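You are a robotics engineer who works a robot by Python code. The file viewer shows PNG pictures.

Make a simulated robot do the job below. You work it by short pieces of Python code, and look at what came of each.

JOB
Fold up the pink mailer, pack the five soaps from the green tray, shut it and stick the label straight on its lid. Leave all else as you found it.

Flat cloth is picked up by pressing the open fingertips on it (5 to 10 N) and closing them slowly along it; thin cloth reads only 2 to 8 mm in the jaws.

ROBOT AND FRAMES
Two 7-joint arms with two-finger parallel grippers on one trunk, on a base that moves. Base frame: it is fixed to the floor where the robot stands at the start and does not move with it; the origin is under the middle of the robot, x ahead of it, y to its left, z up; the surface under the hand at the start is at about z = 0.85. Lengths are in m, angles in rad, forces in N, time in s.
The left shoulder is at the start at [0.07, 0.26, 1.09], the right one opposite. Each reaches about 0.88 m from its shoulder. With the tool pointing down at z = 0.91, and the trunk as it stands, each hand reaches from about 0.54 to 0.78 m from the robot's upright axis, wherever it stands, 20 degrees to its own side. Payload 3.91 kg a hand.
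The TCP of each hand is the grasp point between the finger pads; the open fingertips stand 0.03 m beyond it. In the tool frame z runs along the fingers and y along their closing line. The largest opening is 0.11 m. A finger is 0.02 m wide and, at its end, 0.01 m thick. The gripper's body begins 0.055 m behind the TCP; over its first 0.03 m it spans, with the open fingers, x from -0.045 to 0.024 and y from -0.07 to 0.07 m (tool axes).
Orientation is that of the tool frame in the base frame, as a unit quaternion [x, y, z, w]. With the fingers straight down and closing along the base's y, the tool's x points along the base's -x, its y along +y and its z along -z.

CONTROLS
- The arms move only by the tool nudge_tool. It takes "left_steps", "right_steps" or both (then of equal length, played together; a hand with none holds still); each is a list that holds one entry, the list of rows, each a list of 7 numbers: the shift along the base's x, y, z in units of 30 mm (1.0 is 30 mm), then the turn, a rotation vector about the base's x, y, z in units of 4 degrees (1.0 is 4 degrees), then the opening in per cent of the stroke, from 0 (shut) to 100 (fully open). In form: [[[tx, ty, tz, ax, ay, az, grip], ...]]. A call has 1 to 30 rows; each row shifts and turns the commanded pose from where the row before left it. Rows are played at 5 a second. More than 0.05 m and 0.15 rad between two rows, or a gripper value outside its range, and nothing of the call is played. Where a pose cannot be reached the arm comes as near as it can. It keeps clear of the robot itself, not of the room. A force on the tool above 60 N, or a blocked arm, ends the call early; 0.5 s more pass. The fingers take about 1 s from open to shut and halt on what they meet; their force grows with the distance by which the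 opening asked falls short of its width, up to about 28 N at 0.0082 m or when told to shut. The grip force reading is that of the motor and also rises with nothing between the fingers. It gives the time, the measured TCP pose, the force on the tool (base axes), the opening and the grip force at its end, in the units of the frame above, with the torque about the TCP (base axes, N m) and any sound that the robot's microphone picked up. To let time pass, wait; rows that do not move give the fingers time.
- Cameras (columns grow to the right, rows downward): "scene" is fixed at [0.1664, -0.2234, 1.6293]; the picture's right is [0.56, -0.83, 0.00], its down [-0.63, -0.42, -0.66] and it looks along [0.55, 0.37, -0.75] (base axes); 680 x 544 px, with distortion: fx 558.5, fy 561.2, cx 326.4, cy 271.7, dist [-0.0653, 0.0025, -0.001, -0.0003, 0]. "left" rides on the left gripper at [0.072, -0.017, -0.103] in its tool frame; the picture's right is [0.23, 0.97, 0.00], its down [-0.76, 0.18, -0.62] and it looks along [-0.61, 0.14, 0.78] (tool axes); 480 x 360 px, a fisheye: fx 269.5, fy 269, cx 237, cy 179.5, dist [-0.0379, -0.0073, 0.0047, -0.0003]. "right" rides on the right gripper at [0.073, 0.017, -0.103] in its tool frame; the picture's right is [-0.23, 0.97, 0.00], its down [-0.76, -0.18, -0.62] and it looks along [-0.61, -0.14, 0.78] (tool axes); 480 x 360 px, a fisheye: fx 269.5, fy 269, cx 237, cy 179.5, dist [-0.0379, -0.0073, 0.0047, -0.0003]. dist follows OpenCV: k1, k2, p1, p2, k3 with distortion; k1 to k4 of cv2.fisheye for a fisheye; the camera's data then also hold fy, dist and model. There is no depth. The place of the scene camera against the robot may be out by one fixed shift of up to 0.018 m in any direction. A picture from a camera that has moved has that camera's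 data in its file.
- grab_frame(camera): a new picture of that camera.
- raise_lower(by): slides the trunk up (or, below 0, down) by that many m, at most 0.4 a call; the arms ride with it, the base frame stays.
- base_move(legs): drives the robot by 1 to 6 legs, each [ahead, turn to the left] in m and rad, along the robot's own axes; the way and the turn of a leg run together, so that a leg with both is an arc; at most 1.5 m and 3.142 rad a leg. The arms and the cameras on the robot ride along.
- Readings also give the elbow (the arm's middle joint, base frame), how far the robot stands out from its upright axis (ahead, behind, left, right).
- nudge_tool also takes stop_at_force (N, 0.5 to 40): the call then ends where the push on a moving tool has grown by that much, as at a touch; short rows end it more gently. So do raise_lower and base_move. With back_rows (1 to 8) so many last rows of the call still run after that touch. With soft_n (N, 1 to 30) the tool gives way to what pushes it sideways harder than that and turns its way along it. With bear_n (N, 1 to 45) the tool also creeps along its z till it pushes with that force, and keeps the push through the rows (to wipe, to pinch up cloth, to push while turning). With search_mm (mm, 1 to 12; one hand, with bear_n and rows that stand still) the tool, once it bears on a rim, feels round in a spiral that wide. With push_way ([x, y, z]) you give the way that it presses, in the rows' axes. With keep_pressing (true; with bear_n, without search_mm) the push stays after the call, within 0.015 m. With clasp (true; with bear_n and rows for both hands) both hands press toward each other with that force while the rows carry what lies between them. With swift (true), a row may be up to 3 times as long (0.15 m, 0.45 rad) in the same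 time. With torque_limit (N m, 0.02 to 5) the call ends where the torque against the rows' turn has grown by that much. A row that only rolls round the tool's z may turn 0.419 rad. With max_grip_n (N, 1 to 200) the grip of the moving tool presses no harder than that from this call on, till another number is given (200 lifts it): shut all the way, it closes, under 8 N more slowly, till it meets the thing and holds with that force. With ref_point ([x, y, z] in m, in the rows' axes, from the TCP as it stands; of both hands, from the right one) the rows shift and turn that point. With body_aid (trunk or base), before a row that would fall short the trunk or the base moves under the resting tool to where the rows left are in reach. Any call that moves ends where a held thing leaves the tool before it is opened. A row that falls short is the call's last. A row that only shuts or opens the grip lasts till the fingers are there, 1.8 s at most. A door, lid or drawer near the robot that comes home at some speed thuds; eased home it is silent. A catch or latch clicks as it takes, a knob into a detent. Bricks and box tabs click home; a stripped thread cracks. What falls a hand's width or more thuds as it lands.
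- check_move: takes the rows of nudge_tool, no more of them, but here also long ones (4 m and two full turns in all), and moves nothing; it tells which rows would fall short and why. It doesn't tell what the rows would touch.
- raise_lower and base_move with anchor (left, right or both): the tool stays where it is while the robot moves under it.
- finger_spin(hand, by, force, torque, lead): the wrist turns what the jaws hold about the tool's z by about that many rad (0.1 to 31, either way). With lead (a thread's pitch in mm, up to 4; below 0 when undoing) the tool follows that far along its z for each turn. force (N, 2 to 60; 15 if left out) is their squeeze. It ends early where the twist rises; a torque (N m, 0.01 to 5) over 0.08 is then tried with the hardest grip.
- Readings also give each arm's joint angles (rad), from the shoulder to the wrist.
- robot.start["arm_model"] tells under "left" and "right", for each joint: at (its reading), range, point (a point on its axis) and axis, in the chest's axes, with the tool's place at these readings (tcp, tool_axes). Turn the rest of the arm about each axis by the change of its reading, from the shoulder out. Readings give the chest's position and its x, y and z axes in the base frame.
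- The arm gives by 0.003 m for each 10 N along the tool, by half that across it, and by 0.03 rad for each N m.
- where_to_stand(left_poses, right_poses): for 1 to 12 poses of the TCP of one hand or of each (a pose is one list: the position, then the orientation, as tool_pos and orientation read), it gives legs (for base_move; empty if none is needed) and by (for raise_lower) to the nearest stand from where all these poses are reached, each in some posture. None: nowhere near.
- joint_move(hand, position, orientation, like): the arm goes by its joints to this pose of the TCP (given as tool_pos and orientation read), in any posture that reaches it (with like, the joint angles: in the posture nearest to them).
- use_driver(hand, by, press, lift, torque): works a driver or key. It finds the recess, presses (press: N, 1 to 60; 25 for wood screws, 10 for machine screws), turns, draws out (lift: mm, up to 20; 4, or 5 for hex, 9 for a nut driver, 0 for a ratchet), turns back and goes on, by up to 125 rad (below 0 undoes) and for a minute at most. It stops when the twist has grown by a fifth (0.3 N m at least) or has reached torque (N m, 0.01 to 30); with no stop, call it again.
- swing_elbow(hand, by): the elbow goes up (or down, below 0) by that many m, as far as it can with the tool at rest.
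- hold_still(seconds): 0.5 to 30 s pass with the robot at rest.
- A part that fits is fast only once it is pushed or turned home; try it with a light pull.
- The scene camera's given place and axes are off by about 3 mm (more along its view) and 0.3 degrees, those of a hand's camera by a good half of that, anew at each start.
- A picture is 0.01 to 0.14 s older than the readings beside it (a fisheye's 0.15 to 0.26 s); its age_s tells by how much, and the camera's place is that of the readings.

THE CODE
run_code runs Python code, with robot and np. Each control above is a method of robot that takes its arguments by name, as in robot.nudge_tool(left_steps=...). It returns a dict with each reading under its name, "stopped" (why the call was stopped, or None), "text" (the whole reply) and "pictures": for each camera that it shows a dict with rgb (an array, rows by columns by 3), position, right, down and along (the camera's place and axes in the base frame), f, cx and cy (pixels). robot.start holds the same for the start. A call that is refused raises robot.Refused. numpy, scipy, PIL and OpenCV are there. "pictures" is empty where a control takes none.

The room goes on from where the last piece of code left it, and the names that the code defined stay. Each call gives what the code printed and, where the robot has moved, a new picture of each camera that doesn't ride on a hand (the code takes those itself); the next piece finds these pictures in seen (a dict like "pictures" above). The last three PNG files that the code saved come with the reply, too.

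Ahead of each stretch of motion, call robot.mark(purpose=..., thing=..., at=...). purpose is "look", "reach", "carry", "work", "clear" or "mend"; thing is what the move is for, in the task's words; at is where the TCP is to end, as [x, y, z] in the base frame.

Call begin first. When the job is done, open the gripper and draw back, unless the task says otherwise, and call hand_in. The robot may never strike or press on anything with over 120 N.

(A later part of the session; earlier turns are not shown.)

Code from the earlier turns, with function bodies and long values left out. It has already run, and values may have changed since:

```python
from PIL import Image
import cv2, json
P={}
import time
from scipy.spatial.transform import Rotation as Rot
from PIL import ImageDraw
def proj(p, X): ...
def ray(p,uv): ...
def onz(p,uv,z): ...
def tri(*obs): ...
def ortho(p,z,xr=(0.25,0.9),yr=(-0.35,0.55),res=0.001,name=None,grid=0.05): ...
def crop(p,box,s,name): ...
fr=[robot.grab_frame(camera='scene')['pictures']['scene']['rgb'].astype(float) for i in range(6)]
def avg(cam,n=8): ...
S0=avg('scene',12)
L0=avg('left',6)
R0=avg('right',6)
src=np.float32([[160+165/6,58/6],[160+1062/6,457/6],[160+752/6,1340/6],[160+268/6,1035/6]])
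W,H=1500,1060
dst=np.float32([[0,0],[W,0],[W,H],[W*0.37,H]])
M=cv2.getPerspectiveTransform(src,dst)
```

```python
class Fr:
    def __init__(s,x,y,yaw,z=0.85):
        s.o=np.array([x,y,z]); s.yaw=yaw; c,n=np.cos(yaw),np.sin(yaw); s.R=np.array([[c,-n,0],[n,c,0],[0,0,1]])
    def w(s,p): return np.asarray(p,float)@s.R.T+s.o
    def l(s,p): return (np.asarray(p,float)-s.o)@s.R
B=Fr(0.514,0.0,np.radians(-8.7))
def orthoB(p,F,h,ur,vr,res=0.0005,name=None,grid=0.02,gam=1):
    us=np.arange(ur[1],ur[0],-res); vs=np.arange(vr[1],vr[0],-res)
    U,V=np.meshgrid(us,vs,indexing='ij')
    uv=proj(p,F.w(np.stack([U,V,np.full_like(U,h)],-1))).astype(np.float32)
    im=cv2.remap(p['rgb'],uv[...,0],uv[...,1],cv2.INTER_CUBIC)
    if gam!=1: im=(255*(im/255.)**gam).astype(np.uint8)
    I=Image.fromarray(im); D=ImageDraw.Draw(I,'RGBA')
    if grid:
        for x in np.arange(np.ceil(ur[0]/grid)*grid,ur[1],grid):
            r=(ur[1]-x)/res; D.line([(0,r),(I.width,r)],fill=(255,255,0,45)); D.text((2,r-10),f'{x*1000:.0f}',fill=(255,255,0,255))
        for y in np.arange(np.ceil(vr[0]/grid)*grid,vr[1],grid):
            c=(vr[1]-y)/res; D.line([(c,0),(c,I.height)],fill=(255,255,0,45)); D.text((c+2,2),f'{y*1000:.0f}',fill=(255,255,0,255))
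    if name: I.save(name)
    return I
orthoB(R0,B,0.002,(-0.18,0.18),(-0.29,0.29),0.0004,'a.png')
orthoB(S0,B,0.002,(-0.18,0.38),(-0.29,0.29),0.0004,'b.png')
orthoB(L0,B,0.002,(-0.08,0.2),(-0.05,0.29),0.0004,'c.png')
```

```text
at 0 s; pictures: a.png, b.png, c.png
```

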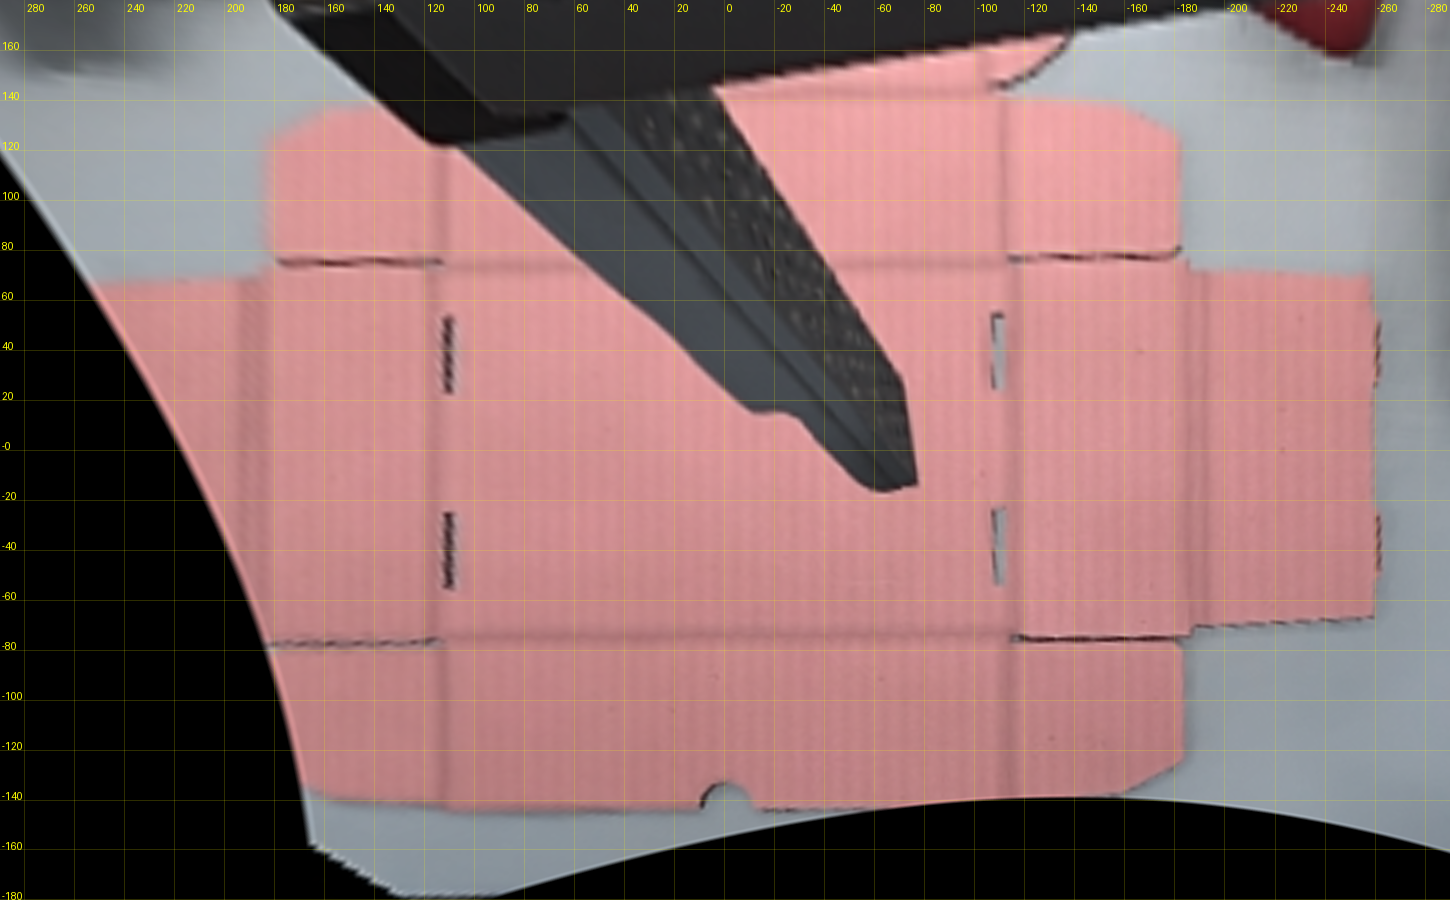

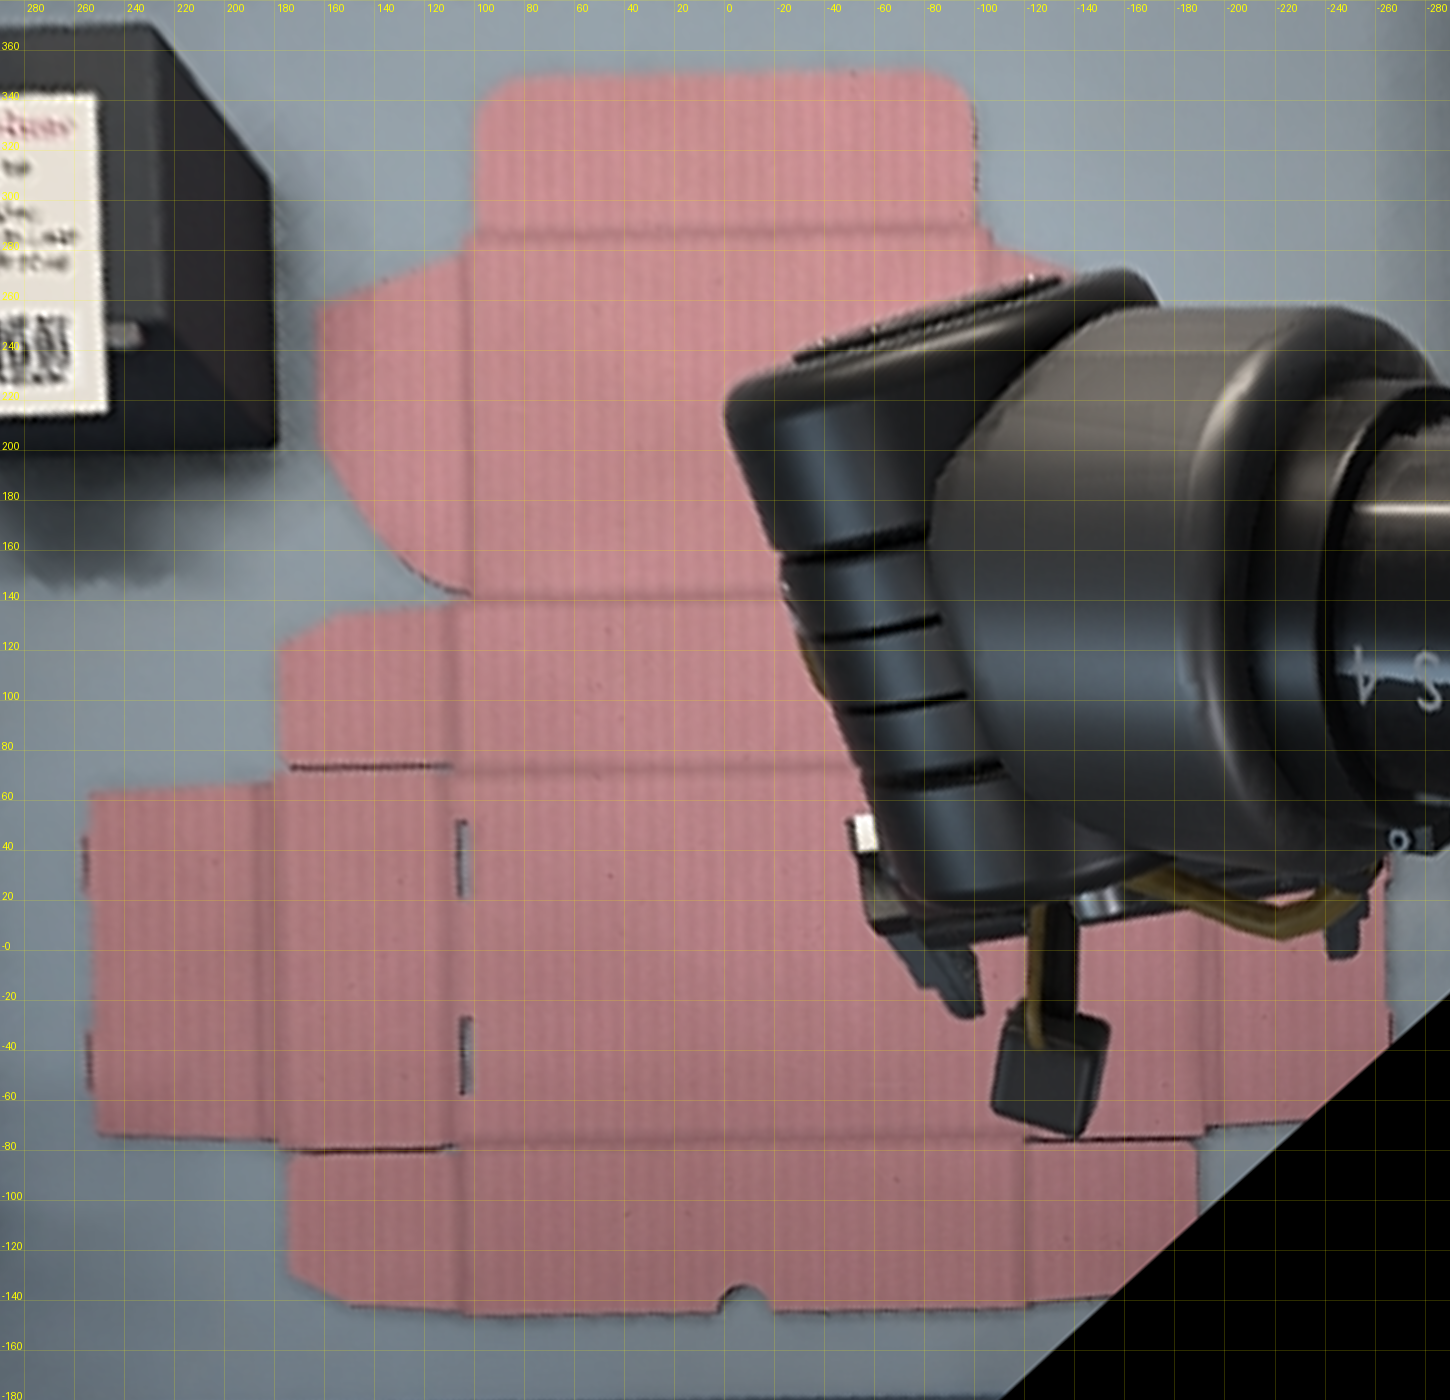

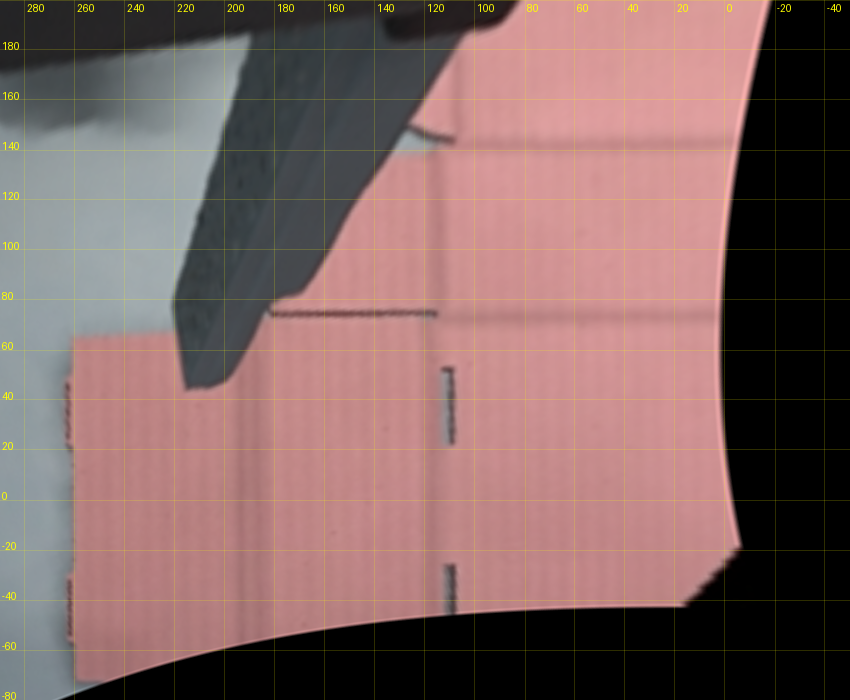

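```python
from scipy.optimize import least_squares
AM=robot.start['arm_model']
def fk(h,q,chest=np.array([0,0,1.0894]),cyaw=0,pts=False):
    m=AM[h]; R=np.eye(3); t=np.zeros(3); Pn=[];Ax=[]
    for i in range(7):
        a=np.array(m['axis'][i]); a=a/np.linalg.norm(a); p=np.array(m['point'][i])
        Pn.append(R@p+t); Ax.append(R@a)
        Ri=cv2.Rodrigues(a*(q[i]-m['at'][i]))[0]
        t=R@(p-Ri@p)+t; R=R@Ri
    Rc=Rot.from_euler('z',cyaw).as_matrix() if cyaw else np.eye(3)
    pos=Rc@(R@np.array(m['tcp'])+t)+chest; Rt=Rc@R@np.array(m['tool_axes']).T
    if pts: return pos,Rt,np.array(Pn)@Rc.T+chest,np.array(Ax)@Rc.T
    return pos,Rt
def ik(h,pos,Rt,q0=None,chest=np.array([0,0,1.0894]),cyaw=0,it=60,marg=0.02):
    m=AM[h]; lo,hi=np.array(m['range']).T; lo=lo+marg; hi=hi-marg
    q=np.clip(np.array(m['at'] if q0 is None else q0,float),lo,hi)
    for k in range(it):
        p,R,Pn,Ax=fk(h,q,chest,cyaw,True)
        e=np.r_[pos-p,0.2*Rot.from_matrix(Rt@R.T).as_rotvec()]
        if np.linalg.norm(e)<2e-4: break
        J=np.r_[np.cross(Ax,p-Pn).T,0.2*Ax.T]
        free=np.ones(7,bool)
        for _ in range(4):
            Jf=J*free
            dq=Jf.T@np.linalg.solve(Jf@Jf.T+1e-4*np.eye(6),e)
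            bad=((q<=lo+1e-9)&(dq<0))|((q>=hi-1e-9)&(dq>0))
            if not bad.any(): break
            free&=~bad
        s=np.abs(dq).max()
        if s>0.3: dq*=0.3/s
        q=np.clip(q+dq,lo,hi)
    return q,np.linalg.norm(e)
R0m=np.diag([-1.,1,-1])
def Rz(d): return Rot.from_euler('z',d,degrees=True).as_matrix()
def Rx(d): return Rot.from_euler('x',d,degrees=True).as_matrix()
def Ry(d): return Rot.from_euler('y',d,degrees=True).as_matrix()
for h in('left','right'): print(fk(h,robot.start[h+'_joint angles'])[0],robot.start[h+'_tool_pos'])
for dz in (0,0.1,0.2,0.3):
    print('trunk',dz)
    for y in (0.1,0,-0.1,-0.2,-0.3):
        s=''
        for x in np.arange(0.3,0.9,0.03):
            q,e=ik('right',np.array([x,y,0.88]),R0m,chest=np.array([0,0,1.0894+dz]))
            s+='#' if e<1e-3 else '.'
        print(f'{y:5.2f}',s)
print(np.round(np.arange(0.3,0.9,0.03),2))
crop(L0,(20,80,170,220),7,'a.png'); crop(R0,(310,85,440,220),7,'b.png'); crop(S0,(120,170,260,300),8,'c.png')
```

```text
[0.54913494 0.29474656 0.99228135] [0.5489, 0.2945, 0.9925]
[ 0.42352964 -0.17234129  1.03550995] [0.4243, -0.1727, 1.0362]
trunk 0
 0.10 ########.............
 0.00 ##########...........
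-0.10 .#######.............
-0.20 ..##.................
-0.30 .....................
trunk 0.1
 0.10 #######..............
 0.00 #########............
-0.10 #######..............
-0.20 .###.................
-0.30 .....................
trunk 0.2
 0.10 ######...............
 0.00 ########.............
-0.10 ######...............
-0.20 ##...................
-0.30 .....................
trunk 0.3
 0.10 ###..................
 0.00 ######...............
-0.10 ####.................
-0.20 .....................
-0.30 .....................
[0.3  0.33 0.36 0.39 0.42 0.45 0.48 0.51 0.54 0.57 0.6  0.63 0.66 0.69
 0.72 0.75 0.78 0.81 0.84 0.87 0.9 ]
at 0 s; pictures: a.png, b.png, c.png
```

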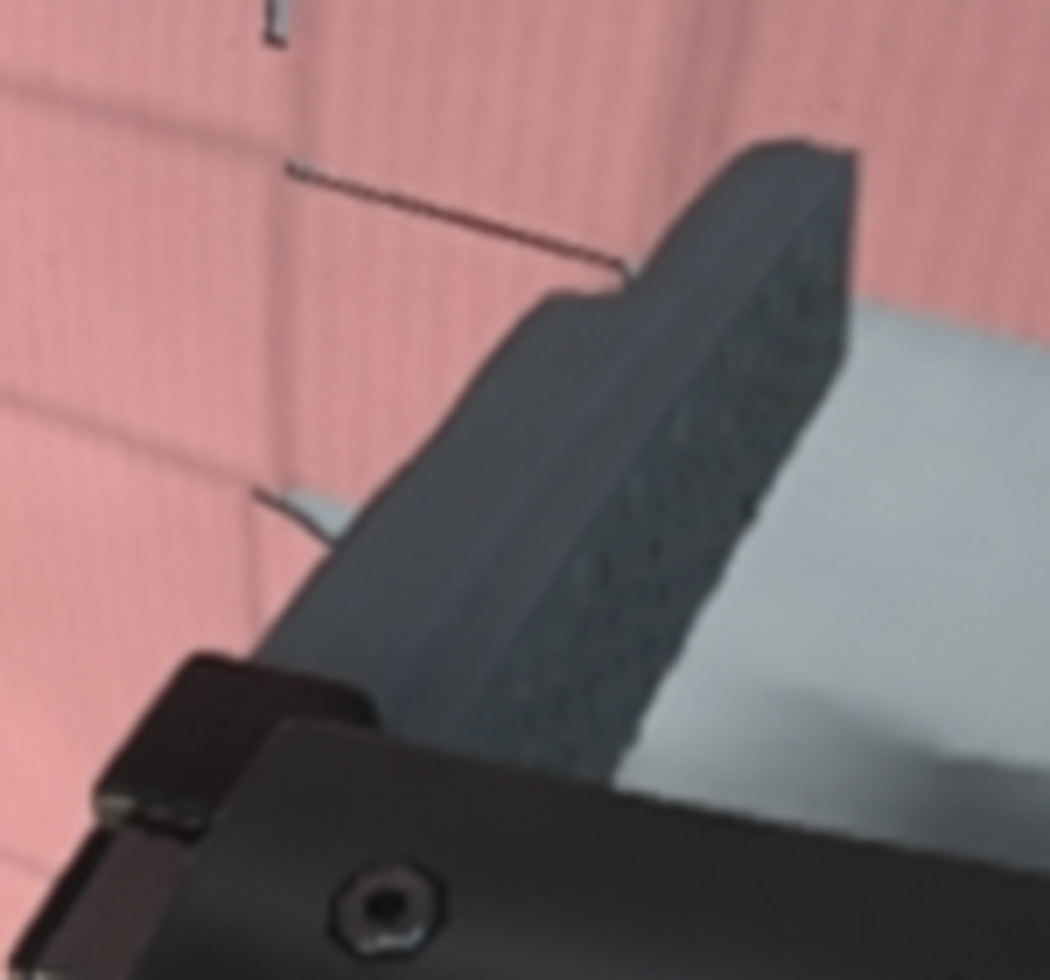

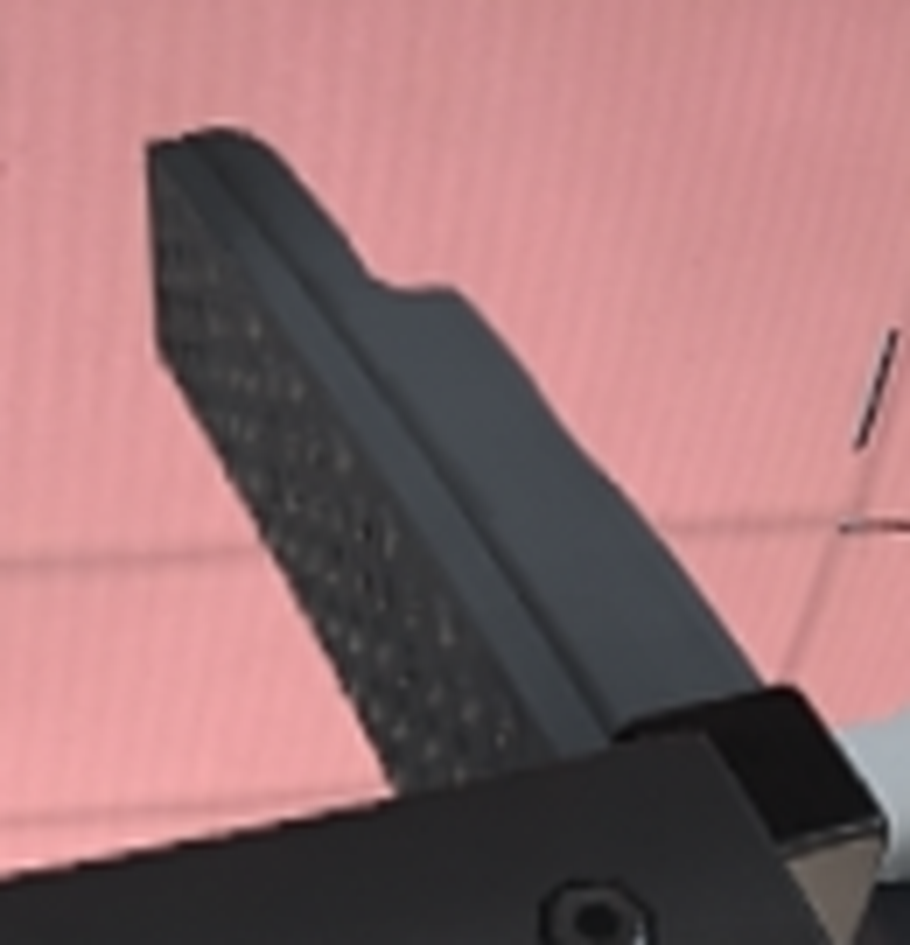

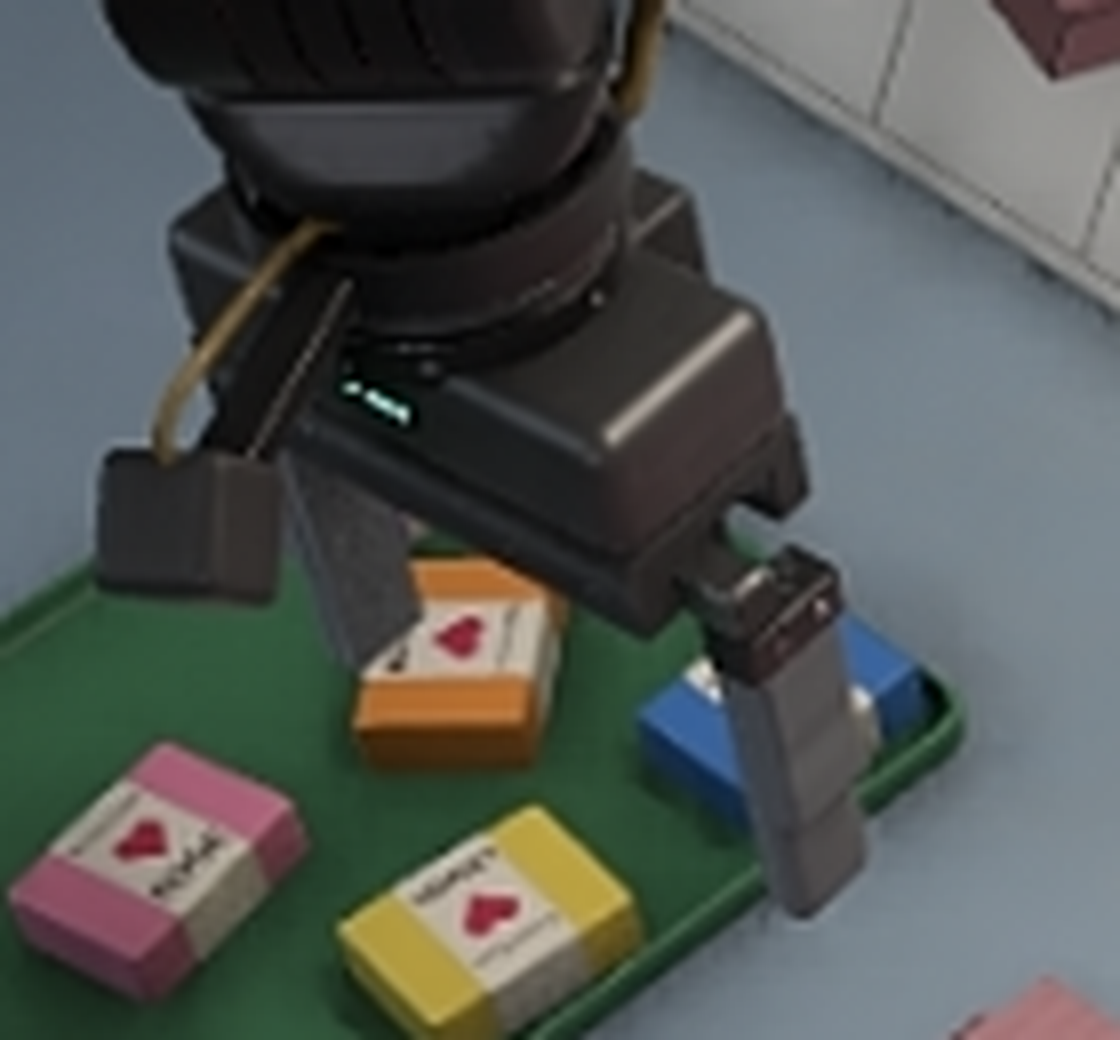

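```python
qL0=np.array(AM['left']['at']); qR0=np.array(AM['right']['at'])
print(fk('right',qL0)[0], fk('right',qL0)[1].round(2))
qRm=qL0.copy()
for sg in ([1,1,1,1,1,1,1],):
    pass
def best(h,pos,Rt,seeds,**k):
    out=[]
    for s in seeds:
        q,e=ik(h,pos,Rt,s,**k)
        if e<1e-3: out.append(q)
    return out
t0=time.time()
xs=np.arange(0.3,0.9,0.03)
for dz in (0,0.15):
  for yaw in (0,-45,-90):
    print('LEFT trunk',dz,'yaw',yaw)
    for y in (-0.1,0,0.1,0.2,0.3,0.45):
        s=''
        for x in xs:
            sd=qL0.copy(); sd[6]+=np.radians(yaw)
            o=best('left',np.array([x,y,0.88]),Rz(yaw)@R0m,[sd],chest=np.array([0,0,1.0894+dz]))
            s+='#' if o else '.'
        print(f'{y:5.2f}',s)
print(time.time()-t0)
```

```text
[ 0.54892528 -0.29541481  0.99192316] [[-1.  0.  0.]
 [ 0.  1.  0.]
 [-0.  0. -1.]]
LEFT trunk 0 yaw 0
-0.10 .......##............
 0.00 ........#####........
 0.10 ........######.......
 0.20 .......#######.......
 0.30 ....##########.......
 0.45 .############........
LEFT trunk 0 yaw -45
-0.10 .########............
 0.00 ..###########........
 0.10 .#############.......
 0.20 ..############.......
 0.30 ..############.......
 0.45 .############........
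LEFT trunk 0 yaw -90
-0.10 #########............
 0.00 #############........
 0.10 .#############.......
 0.20 ..############.......
 0.30 ..############.......
 0.45 .############........
LEFT trunk 0.15 yaw 0
-0.10 ......##.............
 0.00 .......#####.........
 0.10 .......######........
 0.20 .....#########.......
 0.30 ...###########.......
 0.45 #############........
LEFT trunk 0.15 yaw -45
-0.10 ########.............
 0.00 .###########.........
 0.10 #############........
 0.20 ##############.......
 0.30 .#############.......
 0.45 #############........
LEFT trunk 0.15 yaw -90
-0.10 ########.............
 0.00 ############.........
 0.10 #############........
 0.20 ##############.......
 0.30 .#############.......
 0.45 #############........
30.59577703475952
at 0 s; pictures: none, as the robot has not moved
```

```python
rng=np.random.default_rng(0)
def iks(h,pos,Rt,n=25,**k):
    lo,hi=np.array(AM[h]['range']).T; out=[]
    for i in range(n):
        q,e=ik(h,pos,Rt,rng.uniform(lo,hi),it=80,**k)
        if e<1e-3: out.append(q)
    return out
def quat(R): return Rot.from_matrix(R).as_quat().tolist()
for nm,pB,yaw in [('corner',(0.233,-0.113,0.03),90),('corner',(0.233,-0.113,0.03),-90),('corner40',(0.193,-0.113,0.03),90),('front',(-0.089,-0.045,0.03),90),('front',(-0.089,-0.045,0.03),-90),('side',(0,-0.205,0.03),0),('side',(0,-0.205,0.03),180),('in',(0,-0.06,0.06),0)]:
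    o=iks('right',B.w(pB),B.R@Rz(yaw)@R0m)
    print(nm,yaw,B.w(pB).round(3),len(o))
    for q in o[:6]: print('    ',q.round(2),fk('right',q,pts=True)[2][3].round(2))
r=robot.where_to_stand(right_poses=[list(B.w((0.233,-0.113,0.03)))+quat(B.R@Rz(90)@R0m)]); print(r['text'])
```

```text
corner 90 [ 0.727 -0.147  0.88 ] 3
     [ 1.48 -0.25 -0.07  0.13  0.84 -1.63 -2.  ] [ 0.44 -0.16  1.09]
     [ 1.22 -0.16 -0.07  0.71  0.04 -1.93 -1.28] [ 0.43 -0.2   0.99]
     [ 1.38 -0.11  0.14  0.34 -0.82 -1.79 -0.53] [ 0.45 -0.22  1.05]
corner -90 [ 0.727 -0.147  0.88 ] 6
     [ 1.22 -0.16 -0.08  0.71  0.05 -1.93  1.85] [ 0.43 -0.2   0.99]
     [ 1.22 -0.16 -0.09  0.71  0.08 -1.93  1.83] [ 0.43 -0.2   0.99]
     [ 1.22 -0.16 -0.07  0.71  0.02 -1.93  1.88] [ 0.43 -0.2   0.99]
     [ 1.49 -0.25 -0.05  0.11  0.84 -1.61  1.14] [ 0.44 -0.16  1.09]
     [ 1.48 -0.09  0.04  0.13 -0.84 -1.63  2.65] [ 0.45 -0.23  1.09]
     [ 1.43 -0.09  0.09  0.23 -0.84 -1.71  2.64] [ 0.45 -0.23  1.07]
corner40 90 [ 0.688 -0.141  0.88 ] 11
     [ 1.74 -0.16 -2.34  0.42 -1.39  0.79  0.74] [ 0.44 -0.18  1.13]
     [ 1.4  -0.26 -0.45  0.24  1.43 -1.97 -2.5 ] [ 0.43 -0.15  1.06]
     [ 1.9  -0.08 -2.55  0.85 -0.92  0.88  1.22] [ 0.43 -0.21  1.19]
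     [ 1.86 -0.28  2.55  0.74  1.11  0.83  2.77] [ 0.43 -0.17  1.17]
     [ 1.85 -0.28  2.52  0.71  1.14  0.82  2.81] [ 0.43 -0.17  1.17]
     [ 1.74 -0.16 -2.34  0.42 -1.39  0.79  0.74] [ 0.44 -0.18  1.13]
front 90 [ 0.419 -0.031  0.88 ] 5
     [ 2.06  0.03 -2.    2.   -1.    0.28  2.1 ] [ 0.41 -0.24  1.26]
     [ 1.79  0.1  -1.64  1.97 -1.45  0.18  2.03] [ 0.44 -0.27  1.17]
     [ 2.2  -0.05 -2.2   2.02 -0.74  0.32  2.15] [ 0.39 -0.22  1.3 ]
     [ 1.79  0.1  -1.64  1.97 -1.44  0.18  2.03] [ 0.44 -0.27  1.17]
     [ 1.79  0.1  -1.64  1.97 -1.44  0.18  2.03] [ 0.44 -0.27  1.17]
front -90 [ 0.419 -0.031  0.88 ] 2
     [ 2.12  0.   -2.08  2.01 -0.89  0.3  -1.02] [ 0.4  -0.23  1.27]
     [ 2.07  0.03 -2.01  2.   -0.98  0.28 -1.04] [ 0.41 -0.24  1.26]
side 0 [ 0.483 -0.203  0.88 ] 4
     [ 2.27  0.26 -2.55  2.03 -0.64  0.33 -2.98] [ 0.37 -0.34  1.31]
     [ 2.27  0.26 -2.55  2.03 -0.64  0.33 -2.98] [ 0.37 -0.34  1.31]
     [ 2.27  0.26 -2.55  2.03 -0.64  0.33 -2.98] [ 0.37 -0.34  1.31]
     [ 2.27  0.26 -2.55  2.03 -0.64  0.33 -2.98] [ 0.37 -0.34  1.31]
side 180 [ 0.483 -0.203  0.88 ] 4
     [ 1.83  0.53 -1.75  1.97 -1.44  0.18  0.02] [ 0.4  -0.42  1.17]
     [ 1.84  0.52 -1.77  1.97 -1.42  0.19  0.02] [ 0.4  -0.42  1.17]
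     [ 1.82  0.53 -1.74  1.97 -1.44  0.18  0.02] [ 0.4  -0.42  1.17]
     [ 2.16  0.39 -2.31  2.01 -0.91  0.29  0.1 ] [ 0.38 -0.38  1.27]
in 0 [ 0.505 -0.059  0.91 ] 2
     [ 2.    0.12 -1.93  1.71 -1.21  0.38 -2.98] [ 0.42 -0.28  1.24]
     [ 1.99  0.12 -1.92  1.71 -1.22  0.37 -2.98] [ 0.42 -0.28  1.24]
legs: [[0.15, 0.0]]
by: 0.0
at 0 s; pictures: scene
```

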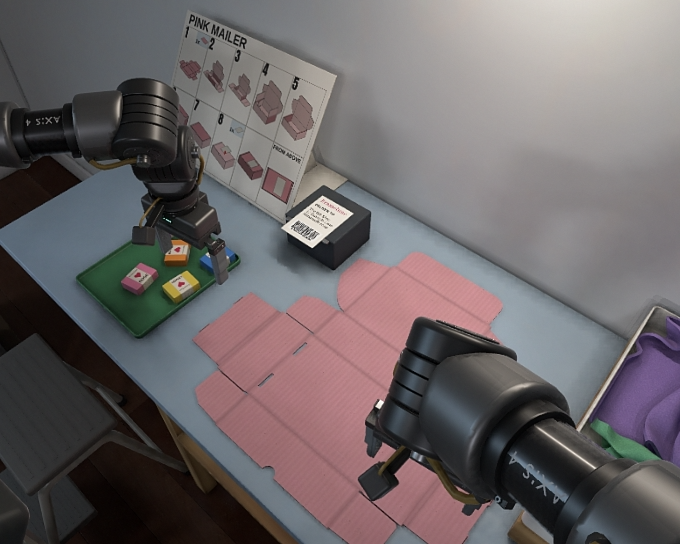

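```python
from scipy.interpolate import PchipInterpolator, CubicSpline
from scipy.spatial.transform import Slerp, RotationSpline
def T(R=np.eye(3),t=(0,0,0)):
    M=np.eye(4); M[:3,:3]=R; M[:3,3]=t; return M
def hinge(o,d,ang):
    # child frame: x along d (outward), y along crease, z up; folded up by ang deg
    yaw=np.degrees(np.arctan2(d[1],d[0]))
    return T(Rz(yaw)@Ry(-ang),(o[0],o[1],0))
A0=dict(f=0,b=0,lid=0,tuck=0,dL=0,dR=0,eFL=0,eFR=0,eBL=0,eBR=0,sL=0,sR=0,aL=0,bL=0,aR=0,bR=0)
def boxmodel(F,A,h0=0.001):
    a=dict(A0); a.update(A); out={}
    W=T(F.R,F.o+[0,0,h0])@np.diag([1e-3,1e-3,1e-3,1])
    def add(n,M,pl):
        pl=np.array(pl,float); out[n]=(M@np.c_[pl,np.zeros(len(pl)),np.ones(len(pl))].T).T[:,:3]
    add('base',W,[(-75,-116.5),(75,-116.5),(75,116.5),(-75,116.5)])
    for i,(su,sv) in enumerate([(1,1),(1,-1),(-1,1),(-1,-1)]):
        add(f'slot{i}',W,[(su*24,sv*108),(su*54,sv*108),(su*54,sv*113),(su*24,sv*113)])
    Mf=W@hinge((-75,0),(-1,0),a['f']); add('f',Mf,[(0,-113.5),(69,-113.5),(69,-10),(59,0),(69,10),(69,113.5),(0,113.5)])
    Mb=W@hinge((75,0),(1,0),a['b']); add('b',Mb,[(0,-113.5),(68,-113.5),(68,113.5),(0,113.5)])
    for n,M,s in(('eFL',Mf,-1),('eFR',Mf,1),('eBL',Mb,1),('eBR',Mb,-1)):
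        Me=M@hinge((0,s*113.5),(0,s),a[n])
        add(n,Me,[(x,-s*y) for x,y in[(0,2),(67,2),(70,6),(70,51),(46,63),(0,66)]])
    Ml=Mb@hinge((68,0),(1,0),a['lid']); add('lid',Ml,[(0,-106.5),(145,-106.5),(145,106.5),(0,106.5)])
    Mt=Ml@hinge((145,0),(1,0),a['tuck']); add('tuck',Mt,[(0,-100),(48,-100),(60,-95),(64,-82),(64,82),(60,95),(48,100),(0,100)])
    for n,s in(('dL',1),('dR',-1)):
        Md=Ml@hinge((0,s*106.5),(0,s),a[n]); add(n,Md,[(x,-s*y) for x,y in[(0,1),(15,5),(30,18),(45,38),(56,58),(60,75),(60,115),(0,137)]])
    for n,s in(('L',1),('R',-1)):
        Ms=W@hinge((0,s*116.5),(0,s),a['s'+n]); add('s'+n,Ms,[(0,-74.5),(70,-74.5),(70,74.5),(0,74.5)])
        Ma=Ms@hinge((70,0),(1,0),a['a'+n]); add('a'+n,Ma,[(0,-71.5),(7,-71.5),(7,71.5),(0,71.5)])
        Mi=Ma@hinge((7,0),(1,0),a['b'+n]); add('i'+n,Mi,[(0,-71.5),(66.5,-68.5),(66.5,-52),(69,-51),(69,-27),(66.5,-26),(66.5,26),(69,27),(69,51),(66.5,52),(66.5,68.5),(0,71.5)])
    return out
def handboxes(h,gap):
    g=gap/2; s=-1 if h=='left' else 1
    bx=[]
    for k in(1,-1):
        bx.append(('tip',(-.01,.01),sorted((k*g,k*(g+.01))),(0.005,0.03)))
        bx.append(('fin',(-.01,.01),sorted((k*g,k*(g+.015))),(-0.055,0.005)))
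    w=max(0.058,g+0.016)
    bx.append(('body',(-.045,.024),(-w,w),(-0.085,-0.055)))
    bx.append(('body2',(-.05,.035),(-0.058,0.058),(-0.125,-0.085)))
    bx.append(('cam',(.055,.098),(s*.017-.02,s*.017+.02),(-0.13,-0.092)))
    bx.append(('wrist',(-.048,.048),(-.048,.048),(-0.235,-0.125)))
    return bx
def overlay(p,polys=None,hands=None,s=2,box=None,name=None,gam=1,pts=None):
    box=box or (0,0,p['rgb'].shape[1],p['rgb'].shape[0])
    im=p['rgb'] if gam==1 else (255*(p['rgb']/255.)**gam).astype(np.uint8)
    I=Image.fromarray(im).crop(box); I=I.resize((int(I.width*s),int(I.height*s)),Image.BICUBIC); D=ImageDraw.Draw(I,'RGBA')
    def seg(a,b,c):
        uv=proj(p,np.linspace(a,b,8))
        if (uv<-900).any(): return
        uv=(uv+0.5-box[:2])*s; D.line([tuple(x) for x in uv],fill=c)
    for n,pl in (polys or {}).items():
        for i in range(len(pl)): seg(pl[i],pl[(i+1)%len(pl)],(0,255,255,170))
    for h,pos,R,gap in (hands or []):
        for n,X,Y,Z in handboxes(h,gap):
            C=np.array([[x,y,z] for x in X for y in Y for z in Z])@R.T+pos
            for i in range(8):
                for b in(1,2,4):
                    if not i&b: seg(C[i],C[i|b],(255,255,0,150))
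    for X in (pts if pts is not None else []):
        u,v=(proj(p,np.array(X))+0.5-box[:2])*s; D.ellipse([u-3,v-3,u+3,v+3],outline=(0,255,0,255))
    if name: I.save(name)
    return I
ST=dict(robot.start)
def pose(h): return np.array(ST[h+'_tool_pos']),Rot.from_quat(ST[h+'_orientation']).as_matrix()
def hands(): return [(h,*pose(h),ST[h+'_finger_gap']) for h in('left','right')]
SC=np.array([0.0015,0.0065,0.001])
def cam(c,n=3):
    p=avg(c,n)
    if c=='scene': p['position']=p['position']+SC
    return p
S=cam('scene')
B=Fr(0.514,0.0007,np.radians(-8.5))
M=boxmodel(B,{},0.002)
overlay(S,M,hands(),2.6,(100,120,600,544),'a.png'); overlay(R0,M,hands()[1:],2.6,None,'b.png'); overlay(L0,M,hands()[:1],2.6,None,'c.png')
```

```text
at 0 s; pictures: a.png, b.png, c.png
```

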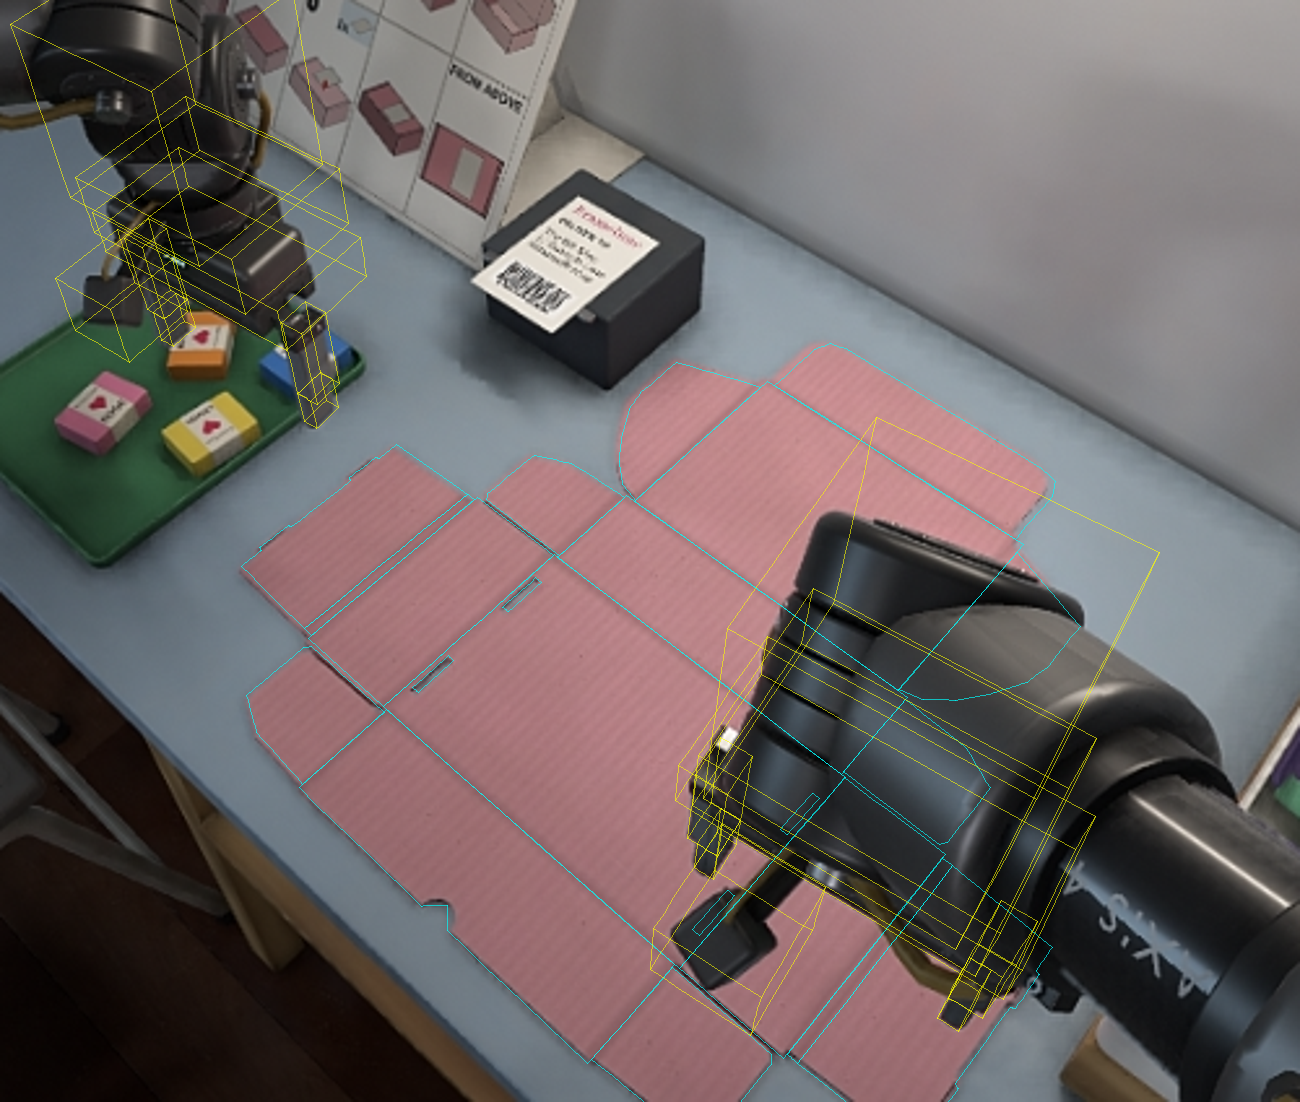

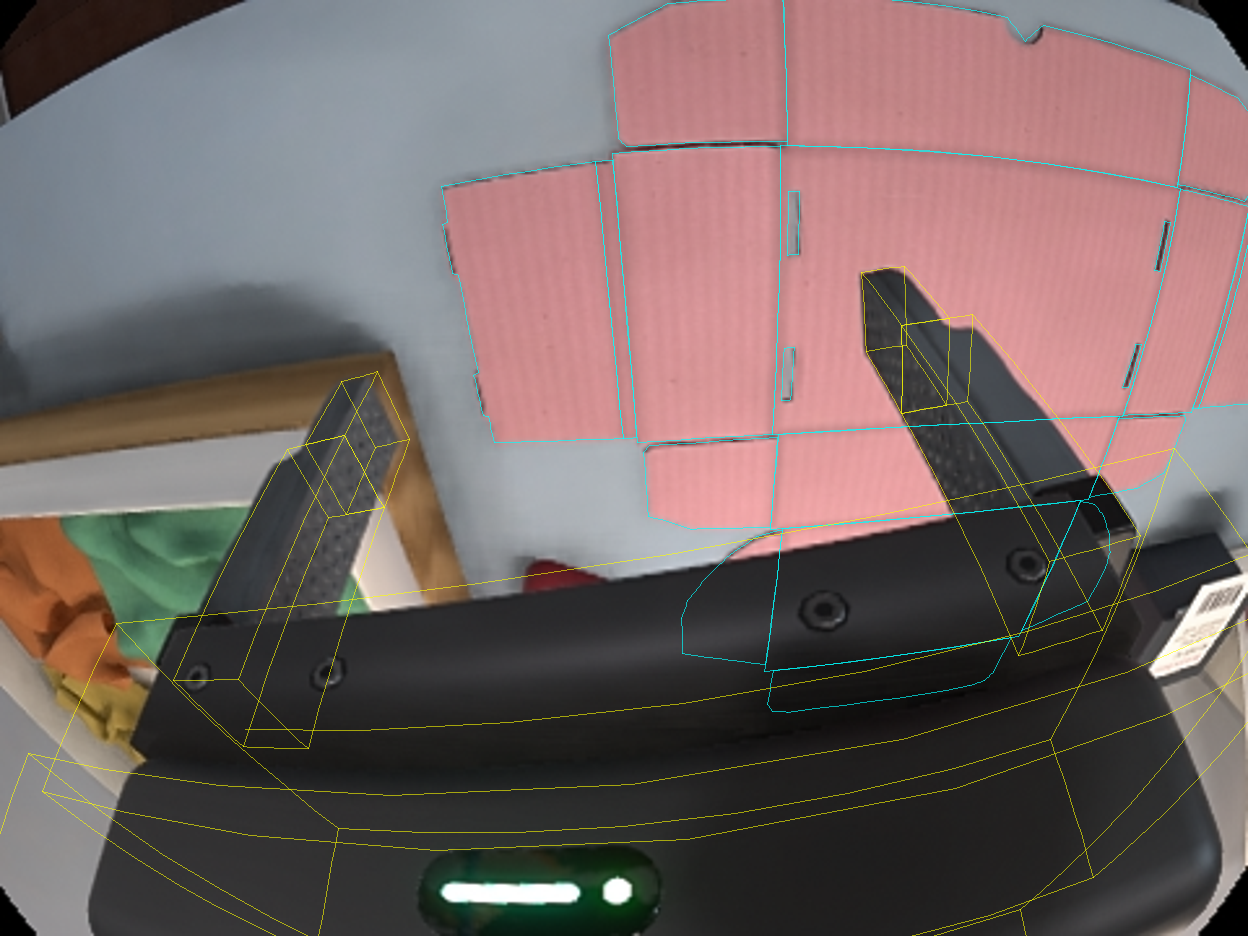

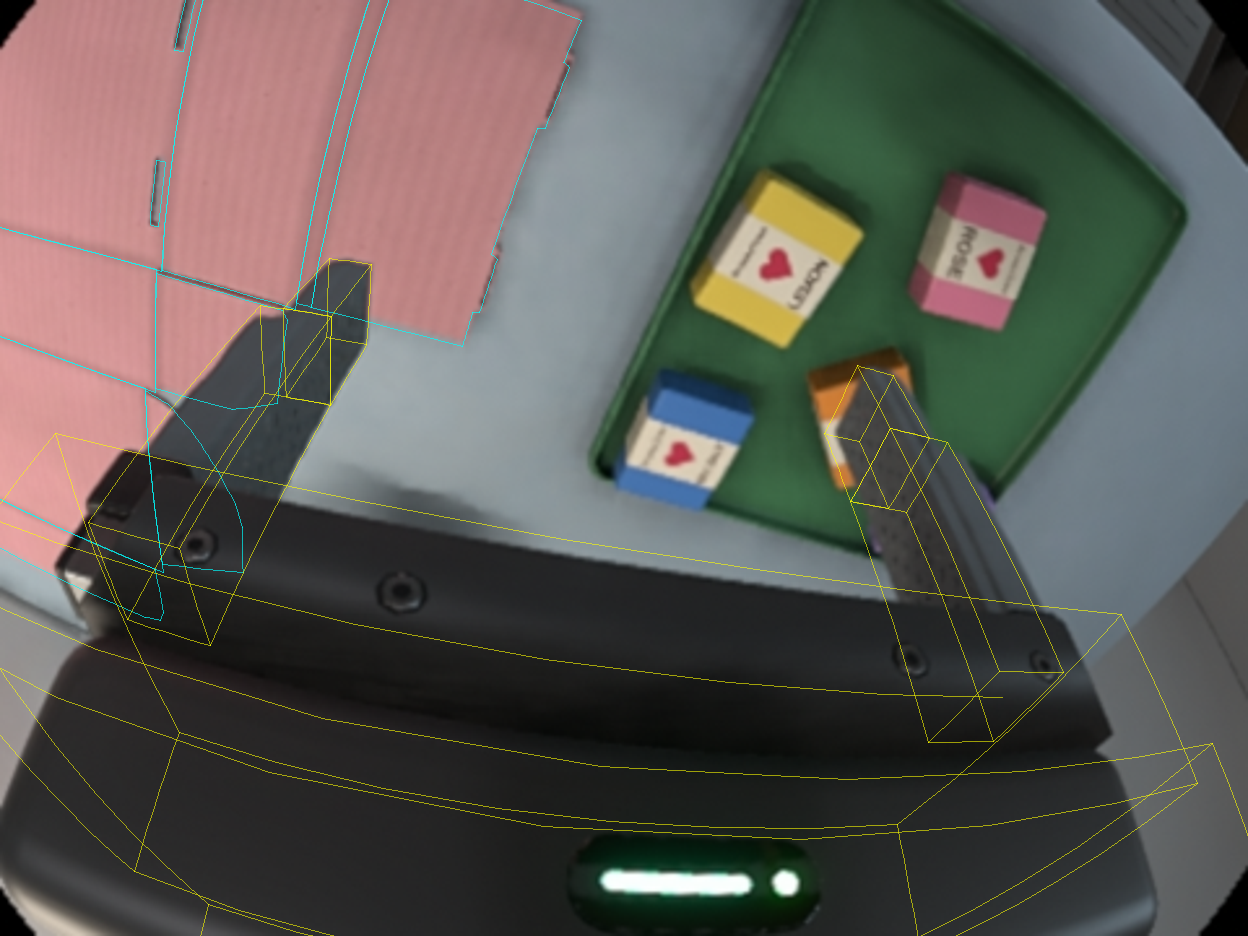

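```python
from matplotlib.path import Path as MPath
```

```text
Traceback (most recent call last):
  File "code9", line 2, in <module>
    from matplotlib.path import Path as MPath
ModuleNotFoundError: No module named 'matplotlib'
at 0 s; pictures: none, as the robot has not moved
```

```python
def O(yaw=0,lu=0,lv=0,F=None):
    F=F or B
    return F.R@Ry(-lu)@Rx(-lv)@Rz(yaw)@R0m
def W(u,v,h,yaw=0,lu=0,lv=0,g=None,ref=(0,0,30),F=None):
    """waypoint: tool point ref (mm, tool axes; default mid fingertips) at (u,v,h) mm of frame F; g opening in mm"""
    F=F or B; R=O(yaw,lu,lv,F)
    return (F.w(np.array([u,v,h])/1000.)-R@np.array(ref)/1000.,R,g)
GR={'left':110.,'right':110.}
def path(h,wps,v=0.035,w=0.13,n=None,ease=True,start=None):
    p0,R0_,g0=start or (*pose(h),GR[h])
    Pp=[p0];Rs=[R0_];G=[g0]
    for p,R,g in wps: Pp.append(p);Rs.append(R);G.append(G[-1] if g is None else g)
    Pp=np.array(Pp); Rr=Rot.from_matrix(Rs)
    d=np.maximum(np.linalg.norm(np.diff(Pp,axis=0),axis=1)/v,(Rr[1:]*Rr[:-1].inv()).magnitude()/w); d=np.maximum(d,0.05)
    s=np.r_[0,np.cumsum(d)]
    fp=PchipInterpolator(s,Pp); fr=Slerp(s,Rr)
    N=n or int(np.ceil(s[-1]+(2 if ease else 0)))
    while True:
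        wt=np.ones(N)
        if ease and N>=4: wt[0]=wt[-1]=0.35; wt[1]=wt[-2]=0.8
        t=np.clip(np.cumsum(wt)/wt.sum()*s[-1],0,s[-1])
        out=[(fp(x),fr(x).as_matrix(),float(np.interp(x,s,G))) for x in t]
        pp=np.array([p0]+[o[0] for o in out]); rr=Rot.from_matrix([R0_]+[o[1] for o in out])
        if np.linalg.norm(np.diff(pp,axis=0),axis=1).max()<0.048 and (rr[1:]*rr[:-1].inv()).magnitude().max()<0.147: return out
        N+=1
def rows(h,ps,start=None):
    p,R=(start or pose(h))[:2]; out=[]
    for q,Q,g in ps:
        g=GR[h] if g is None else g
        out.append([*((q-p)/0.03),*(Rot.from_matrix(Q@R.T).as_rotvec(degrees=True)/4),float(np.clip(g/1.1,0,100))]); p,R=q,Q
    return [[[float(x) for x in r] for r in out]]
def both(wl,wr,**k):
    a=path('left',wl,**k); b=path('right',wr,**k)
    while len(a)!=len(b):
        n=max(len(a),len(b)); a=path('left',wl,n=n,**k); b=path('right',wr,n=n,**k)
    return a,b
def args(L,R):
    k={}
    if L: k['left_steps']=rows('left',L)
    if R: k['right_steps']=rows('right',R)
    return k
def chk(L=None,R=None):
    r=robot.check_move(**args(L,R)); print('check',len(L or R),'rows:',r['text'][:900]); return r
def show(r,hs=('left','right')):
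    if r.get('stopped'): print('STOPPED:',r['stopped'])
    for h in hs:
        p,R=pose(h); tip=B.l(p+R[:,2]*0.03)*1000
        e=Rot.from_matrix(B.R.T@R@R0m.T).as_euler('zxy',degrees=True)
        print(f"{h[0].upper()} tip{tip.round(1)} yaw {e[0]:.1f} lu {-e[2]:.1f} lv {-e[1]:.1f} gap {ST[h+'_finger_gap']*1000:.1f} gf {ST[h+'_gripper_force']} F{(np.array(ST[h+'_wrist_force'])@B.R).round(1)} T{(np.array(ST[h+'_wrist_torque'])@B.R).round(2)} q{np.round(ST[h+'_joint angles'],2)}")
    known=set(robot.start.keys())
    ex={k:v for k,v in r.items() if k not in known}
    if ex: print('extra',ex)
    for ln in r['text'].split('\n'):
        if ln.split(':')[0] not in known and ln.strip(): print('  |',ln)
    print('t',ST['t'],'chest z',ST['chest position'][2])
def upd(r):
    ST.update({k:v for k,v in r.items() if k not in('pictures','text')}); return r
def go(L=None,R=None,quiet=False,**k):
    r=upd(robot.nudge_tool(**args(L,R),**k))
    if L and L[-1][2] is not None: GR['left']=L[-1][2]
    if R and R[-1][2] is not None: GR['right']=R[-1][2]
    if not quiet or r.get('stopped'): show(r,[h for h,x in(('left',L),('right',R)) if x] if quiet else('left','right'))
    return r
def still(h,n,g=None):
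    p,R=pose(h); return [(p,R,GR[h] if g is None else g)]*n
def mark(purpose,thing,ps):
    robot.mark(purpose=purpose,thing=thing,at=[float(x) for x in (ps[-1][0] if isinstance(ps,list) else ps[0])])
def samp(M,step=0.003):
    out={}
    for n,pl in M.items():
        if n.startswith('slot'): continue
        c=pl.mean(0); _,_,Vt=np.linalg.svd(pl-c); q=((pl-c)@Vt[:2].T*1000).astype(np.float32)
        pts=[np.linspace(pl[i],pl[(i+1)%len(pl)],max(2,int(np.linalg.norm(pl[i]-pl[(i+1)%len(pl)])/step))) for i in range(len(pl))]
        g=np.array([(x,y) for x in np.arange(q[:,0].min(),q[:,0].max(),6) for y in np.arange(q[:,1].min(),q[:,1].max(),6) if cv2.pointPolygonTest(q,(float(x),float(y)),False)>0])
        if len(g): pts.append(g/1000@Vt[:2]+c)
        out[n]=np.vstack(pts)
    return out
def clear(h,ps,SP,skip=(),thr=12):
    res={}
    for i,(p,R,g) in enumerate(ps):
        for n,X in SP.items():
            if n in skip: continue
            Xl=(X-p)@R
            for bn,a,b,c in handboxes(h,(GR[h] if g is None else g)/1000):
                lo=np.array([a[0],b[0],c[0]]);hi=np.array([a[1],b[1],c[1]])
                D=np.maximum(lo-Xl,Xl-hi); d=(np.linalg.norm(np.maximum(D,0),axis=1)+np.minimum(D.max(1),0)).min()*1000
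                if d<thr and d<res.get((n,bn),(1e9,))[0]: res[(n,bn)]=(round(d,1),i)
    return res
Lp,Rp=both([W(10,75,50,-15,g=70),W(10,55,7,-15,g=70)],[W(-150,-90,50,0,g=4),W(-159,-75,6,0,g=4)])
chk(Lp,Rp)
def jtrack(h,ps,q=None):
    q=np.array(ST[h+'_joint angles']) if q is None else q; worst=0
    for p,R,g in ps:
        q,e=ik(h,p,R,q,chest=np.array(ST['chest position']),marg=0.0); worst=max(worst,e)
    return q.round(2),round(worst,4)
print(jtrack('left',Lp),jtrack('right',Rp))
R2=Rp+path('right',[W(-130,-75,50,0),W(-40,-75,40,0)],start=Rp[-1]); L2=Lp+[Lp[-1]]*(len(R2)-len(Lp))
chk(L2,R2)
```

```text
check 10 rows: every row is in reach
(array([ 1.91,  0.09, -1.92,  1.57, -1.26,  0.34,  2.63]), np.float64(0.0002)) (array([ 2.29, -0.05, -2.16,  2.29, -0.66,  0.2 , -2.35]), np.float64(0.0001))
check 17 rows: every row is in reach
at 0 s; pictures: scene
```

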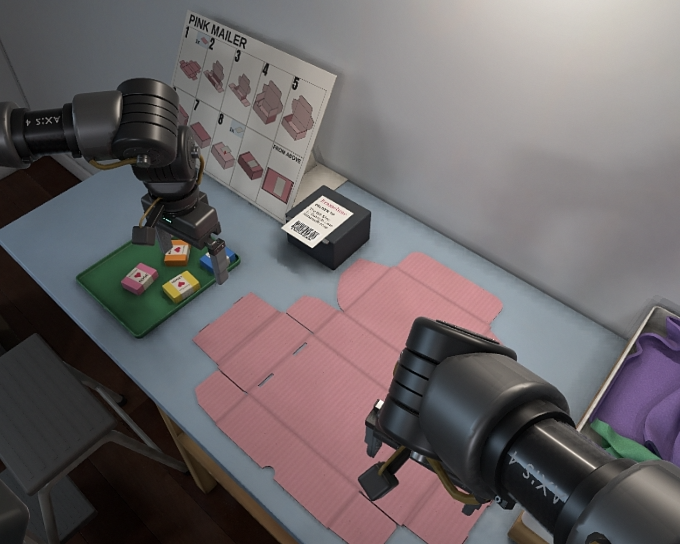

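```python
mark('reach','pink mailer',Rp)
r=go(Lp,Rp)
Li=cam('left');Ri=cam('right')
overlay(Ri,M,hands()[1:],2.6,None,'b.png'); overlay(Li,M,hands()[:1],2.6,None,'c.png');
```

```text
L tip[ 9.5 55.5  6.3] yaw -14.8 lu 0.0 lv -0.2 gap 69.9 gf 0.1 F[-0.8 -0.2  0.7] T[ 0.01  0.03 -0.01] q[ 1.97  0.07 -2.03  1.59 -1.14  0.39  2.68]
R tip[-161.2  -75.     5.2] yaw 0.0 lu 0.0 lv 0.1 gap 4.6 gf 0.1 F[ 0.4 -0.1  0.5] T[0.06 0.01 0.01] q[ 2.23 -0.02 -2.09  2.29 -0.77  0.2  -2.35]
extra {"left joints allow a turn about the tool's z of": [5.934, -0.349], "right joints allow a turn about the tool's z of": [5.236, -0.524]}
  | left joints allow a turn about the tool's z of: [5.934, -0.349]
  | right joints allow a turn about the tool's z of: [5.236, -0.524]
t 2.5 chest z 1.0897
at 3 s; pictures: scene, b.png, c.png
```

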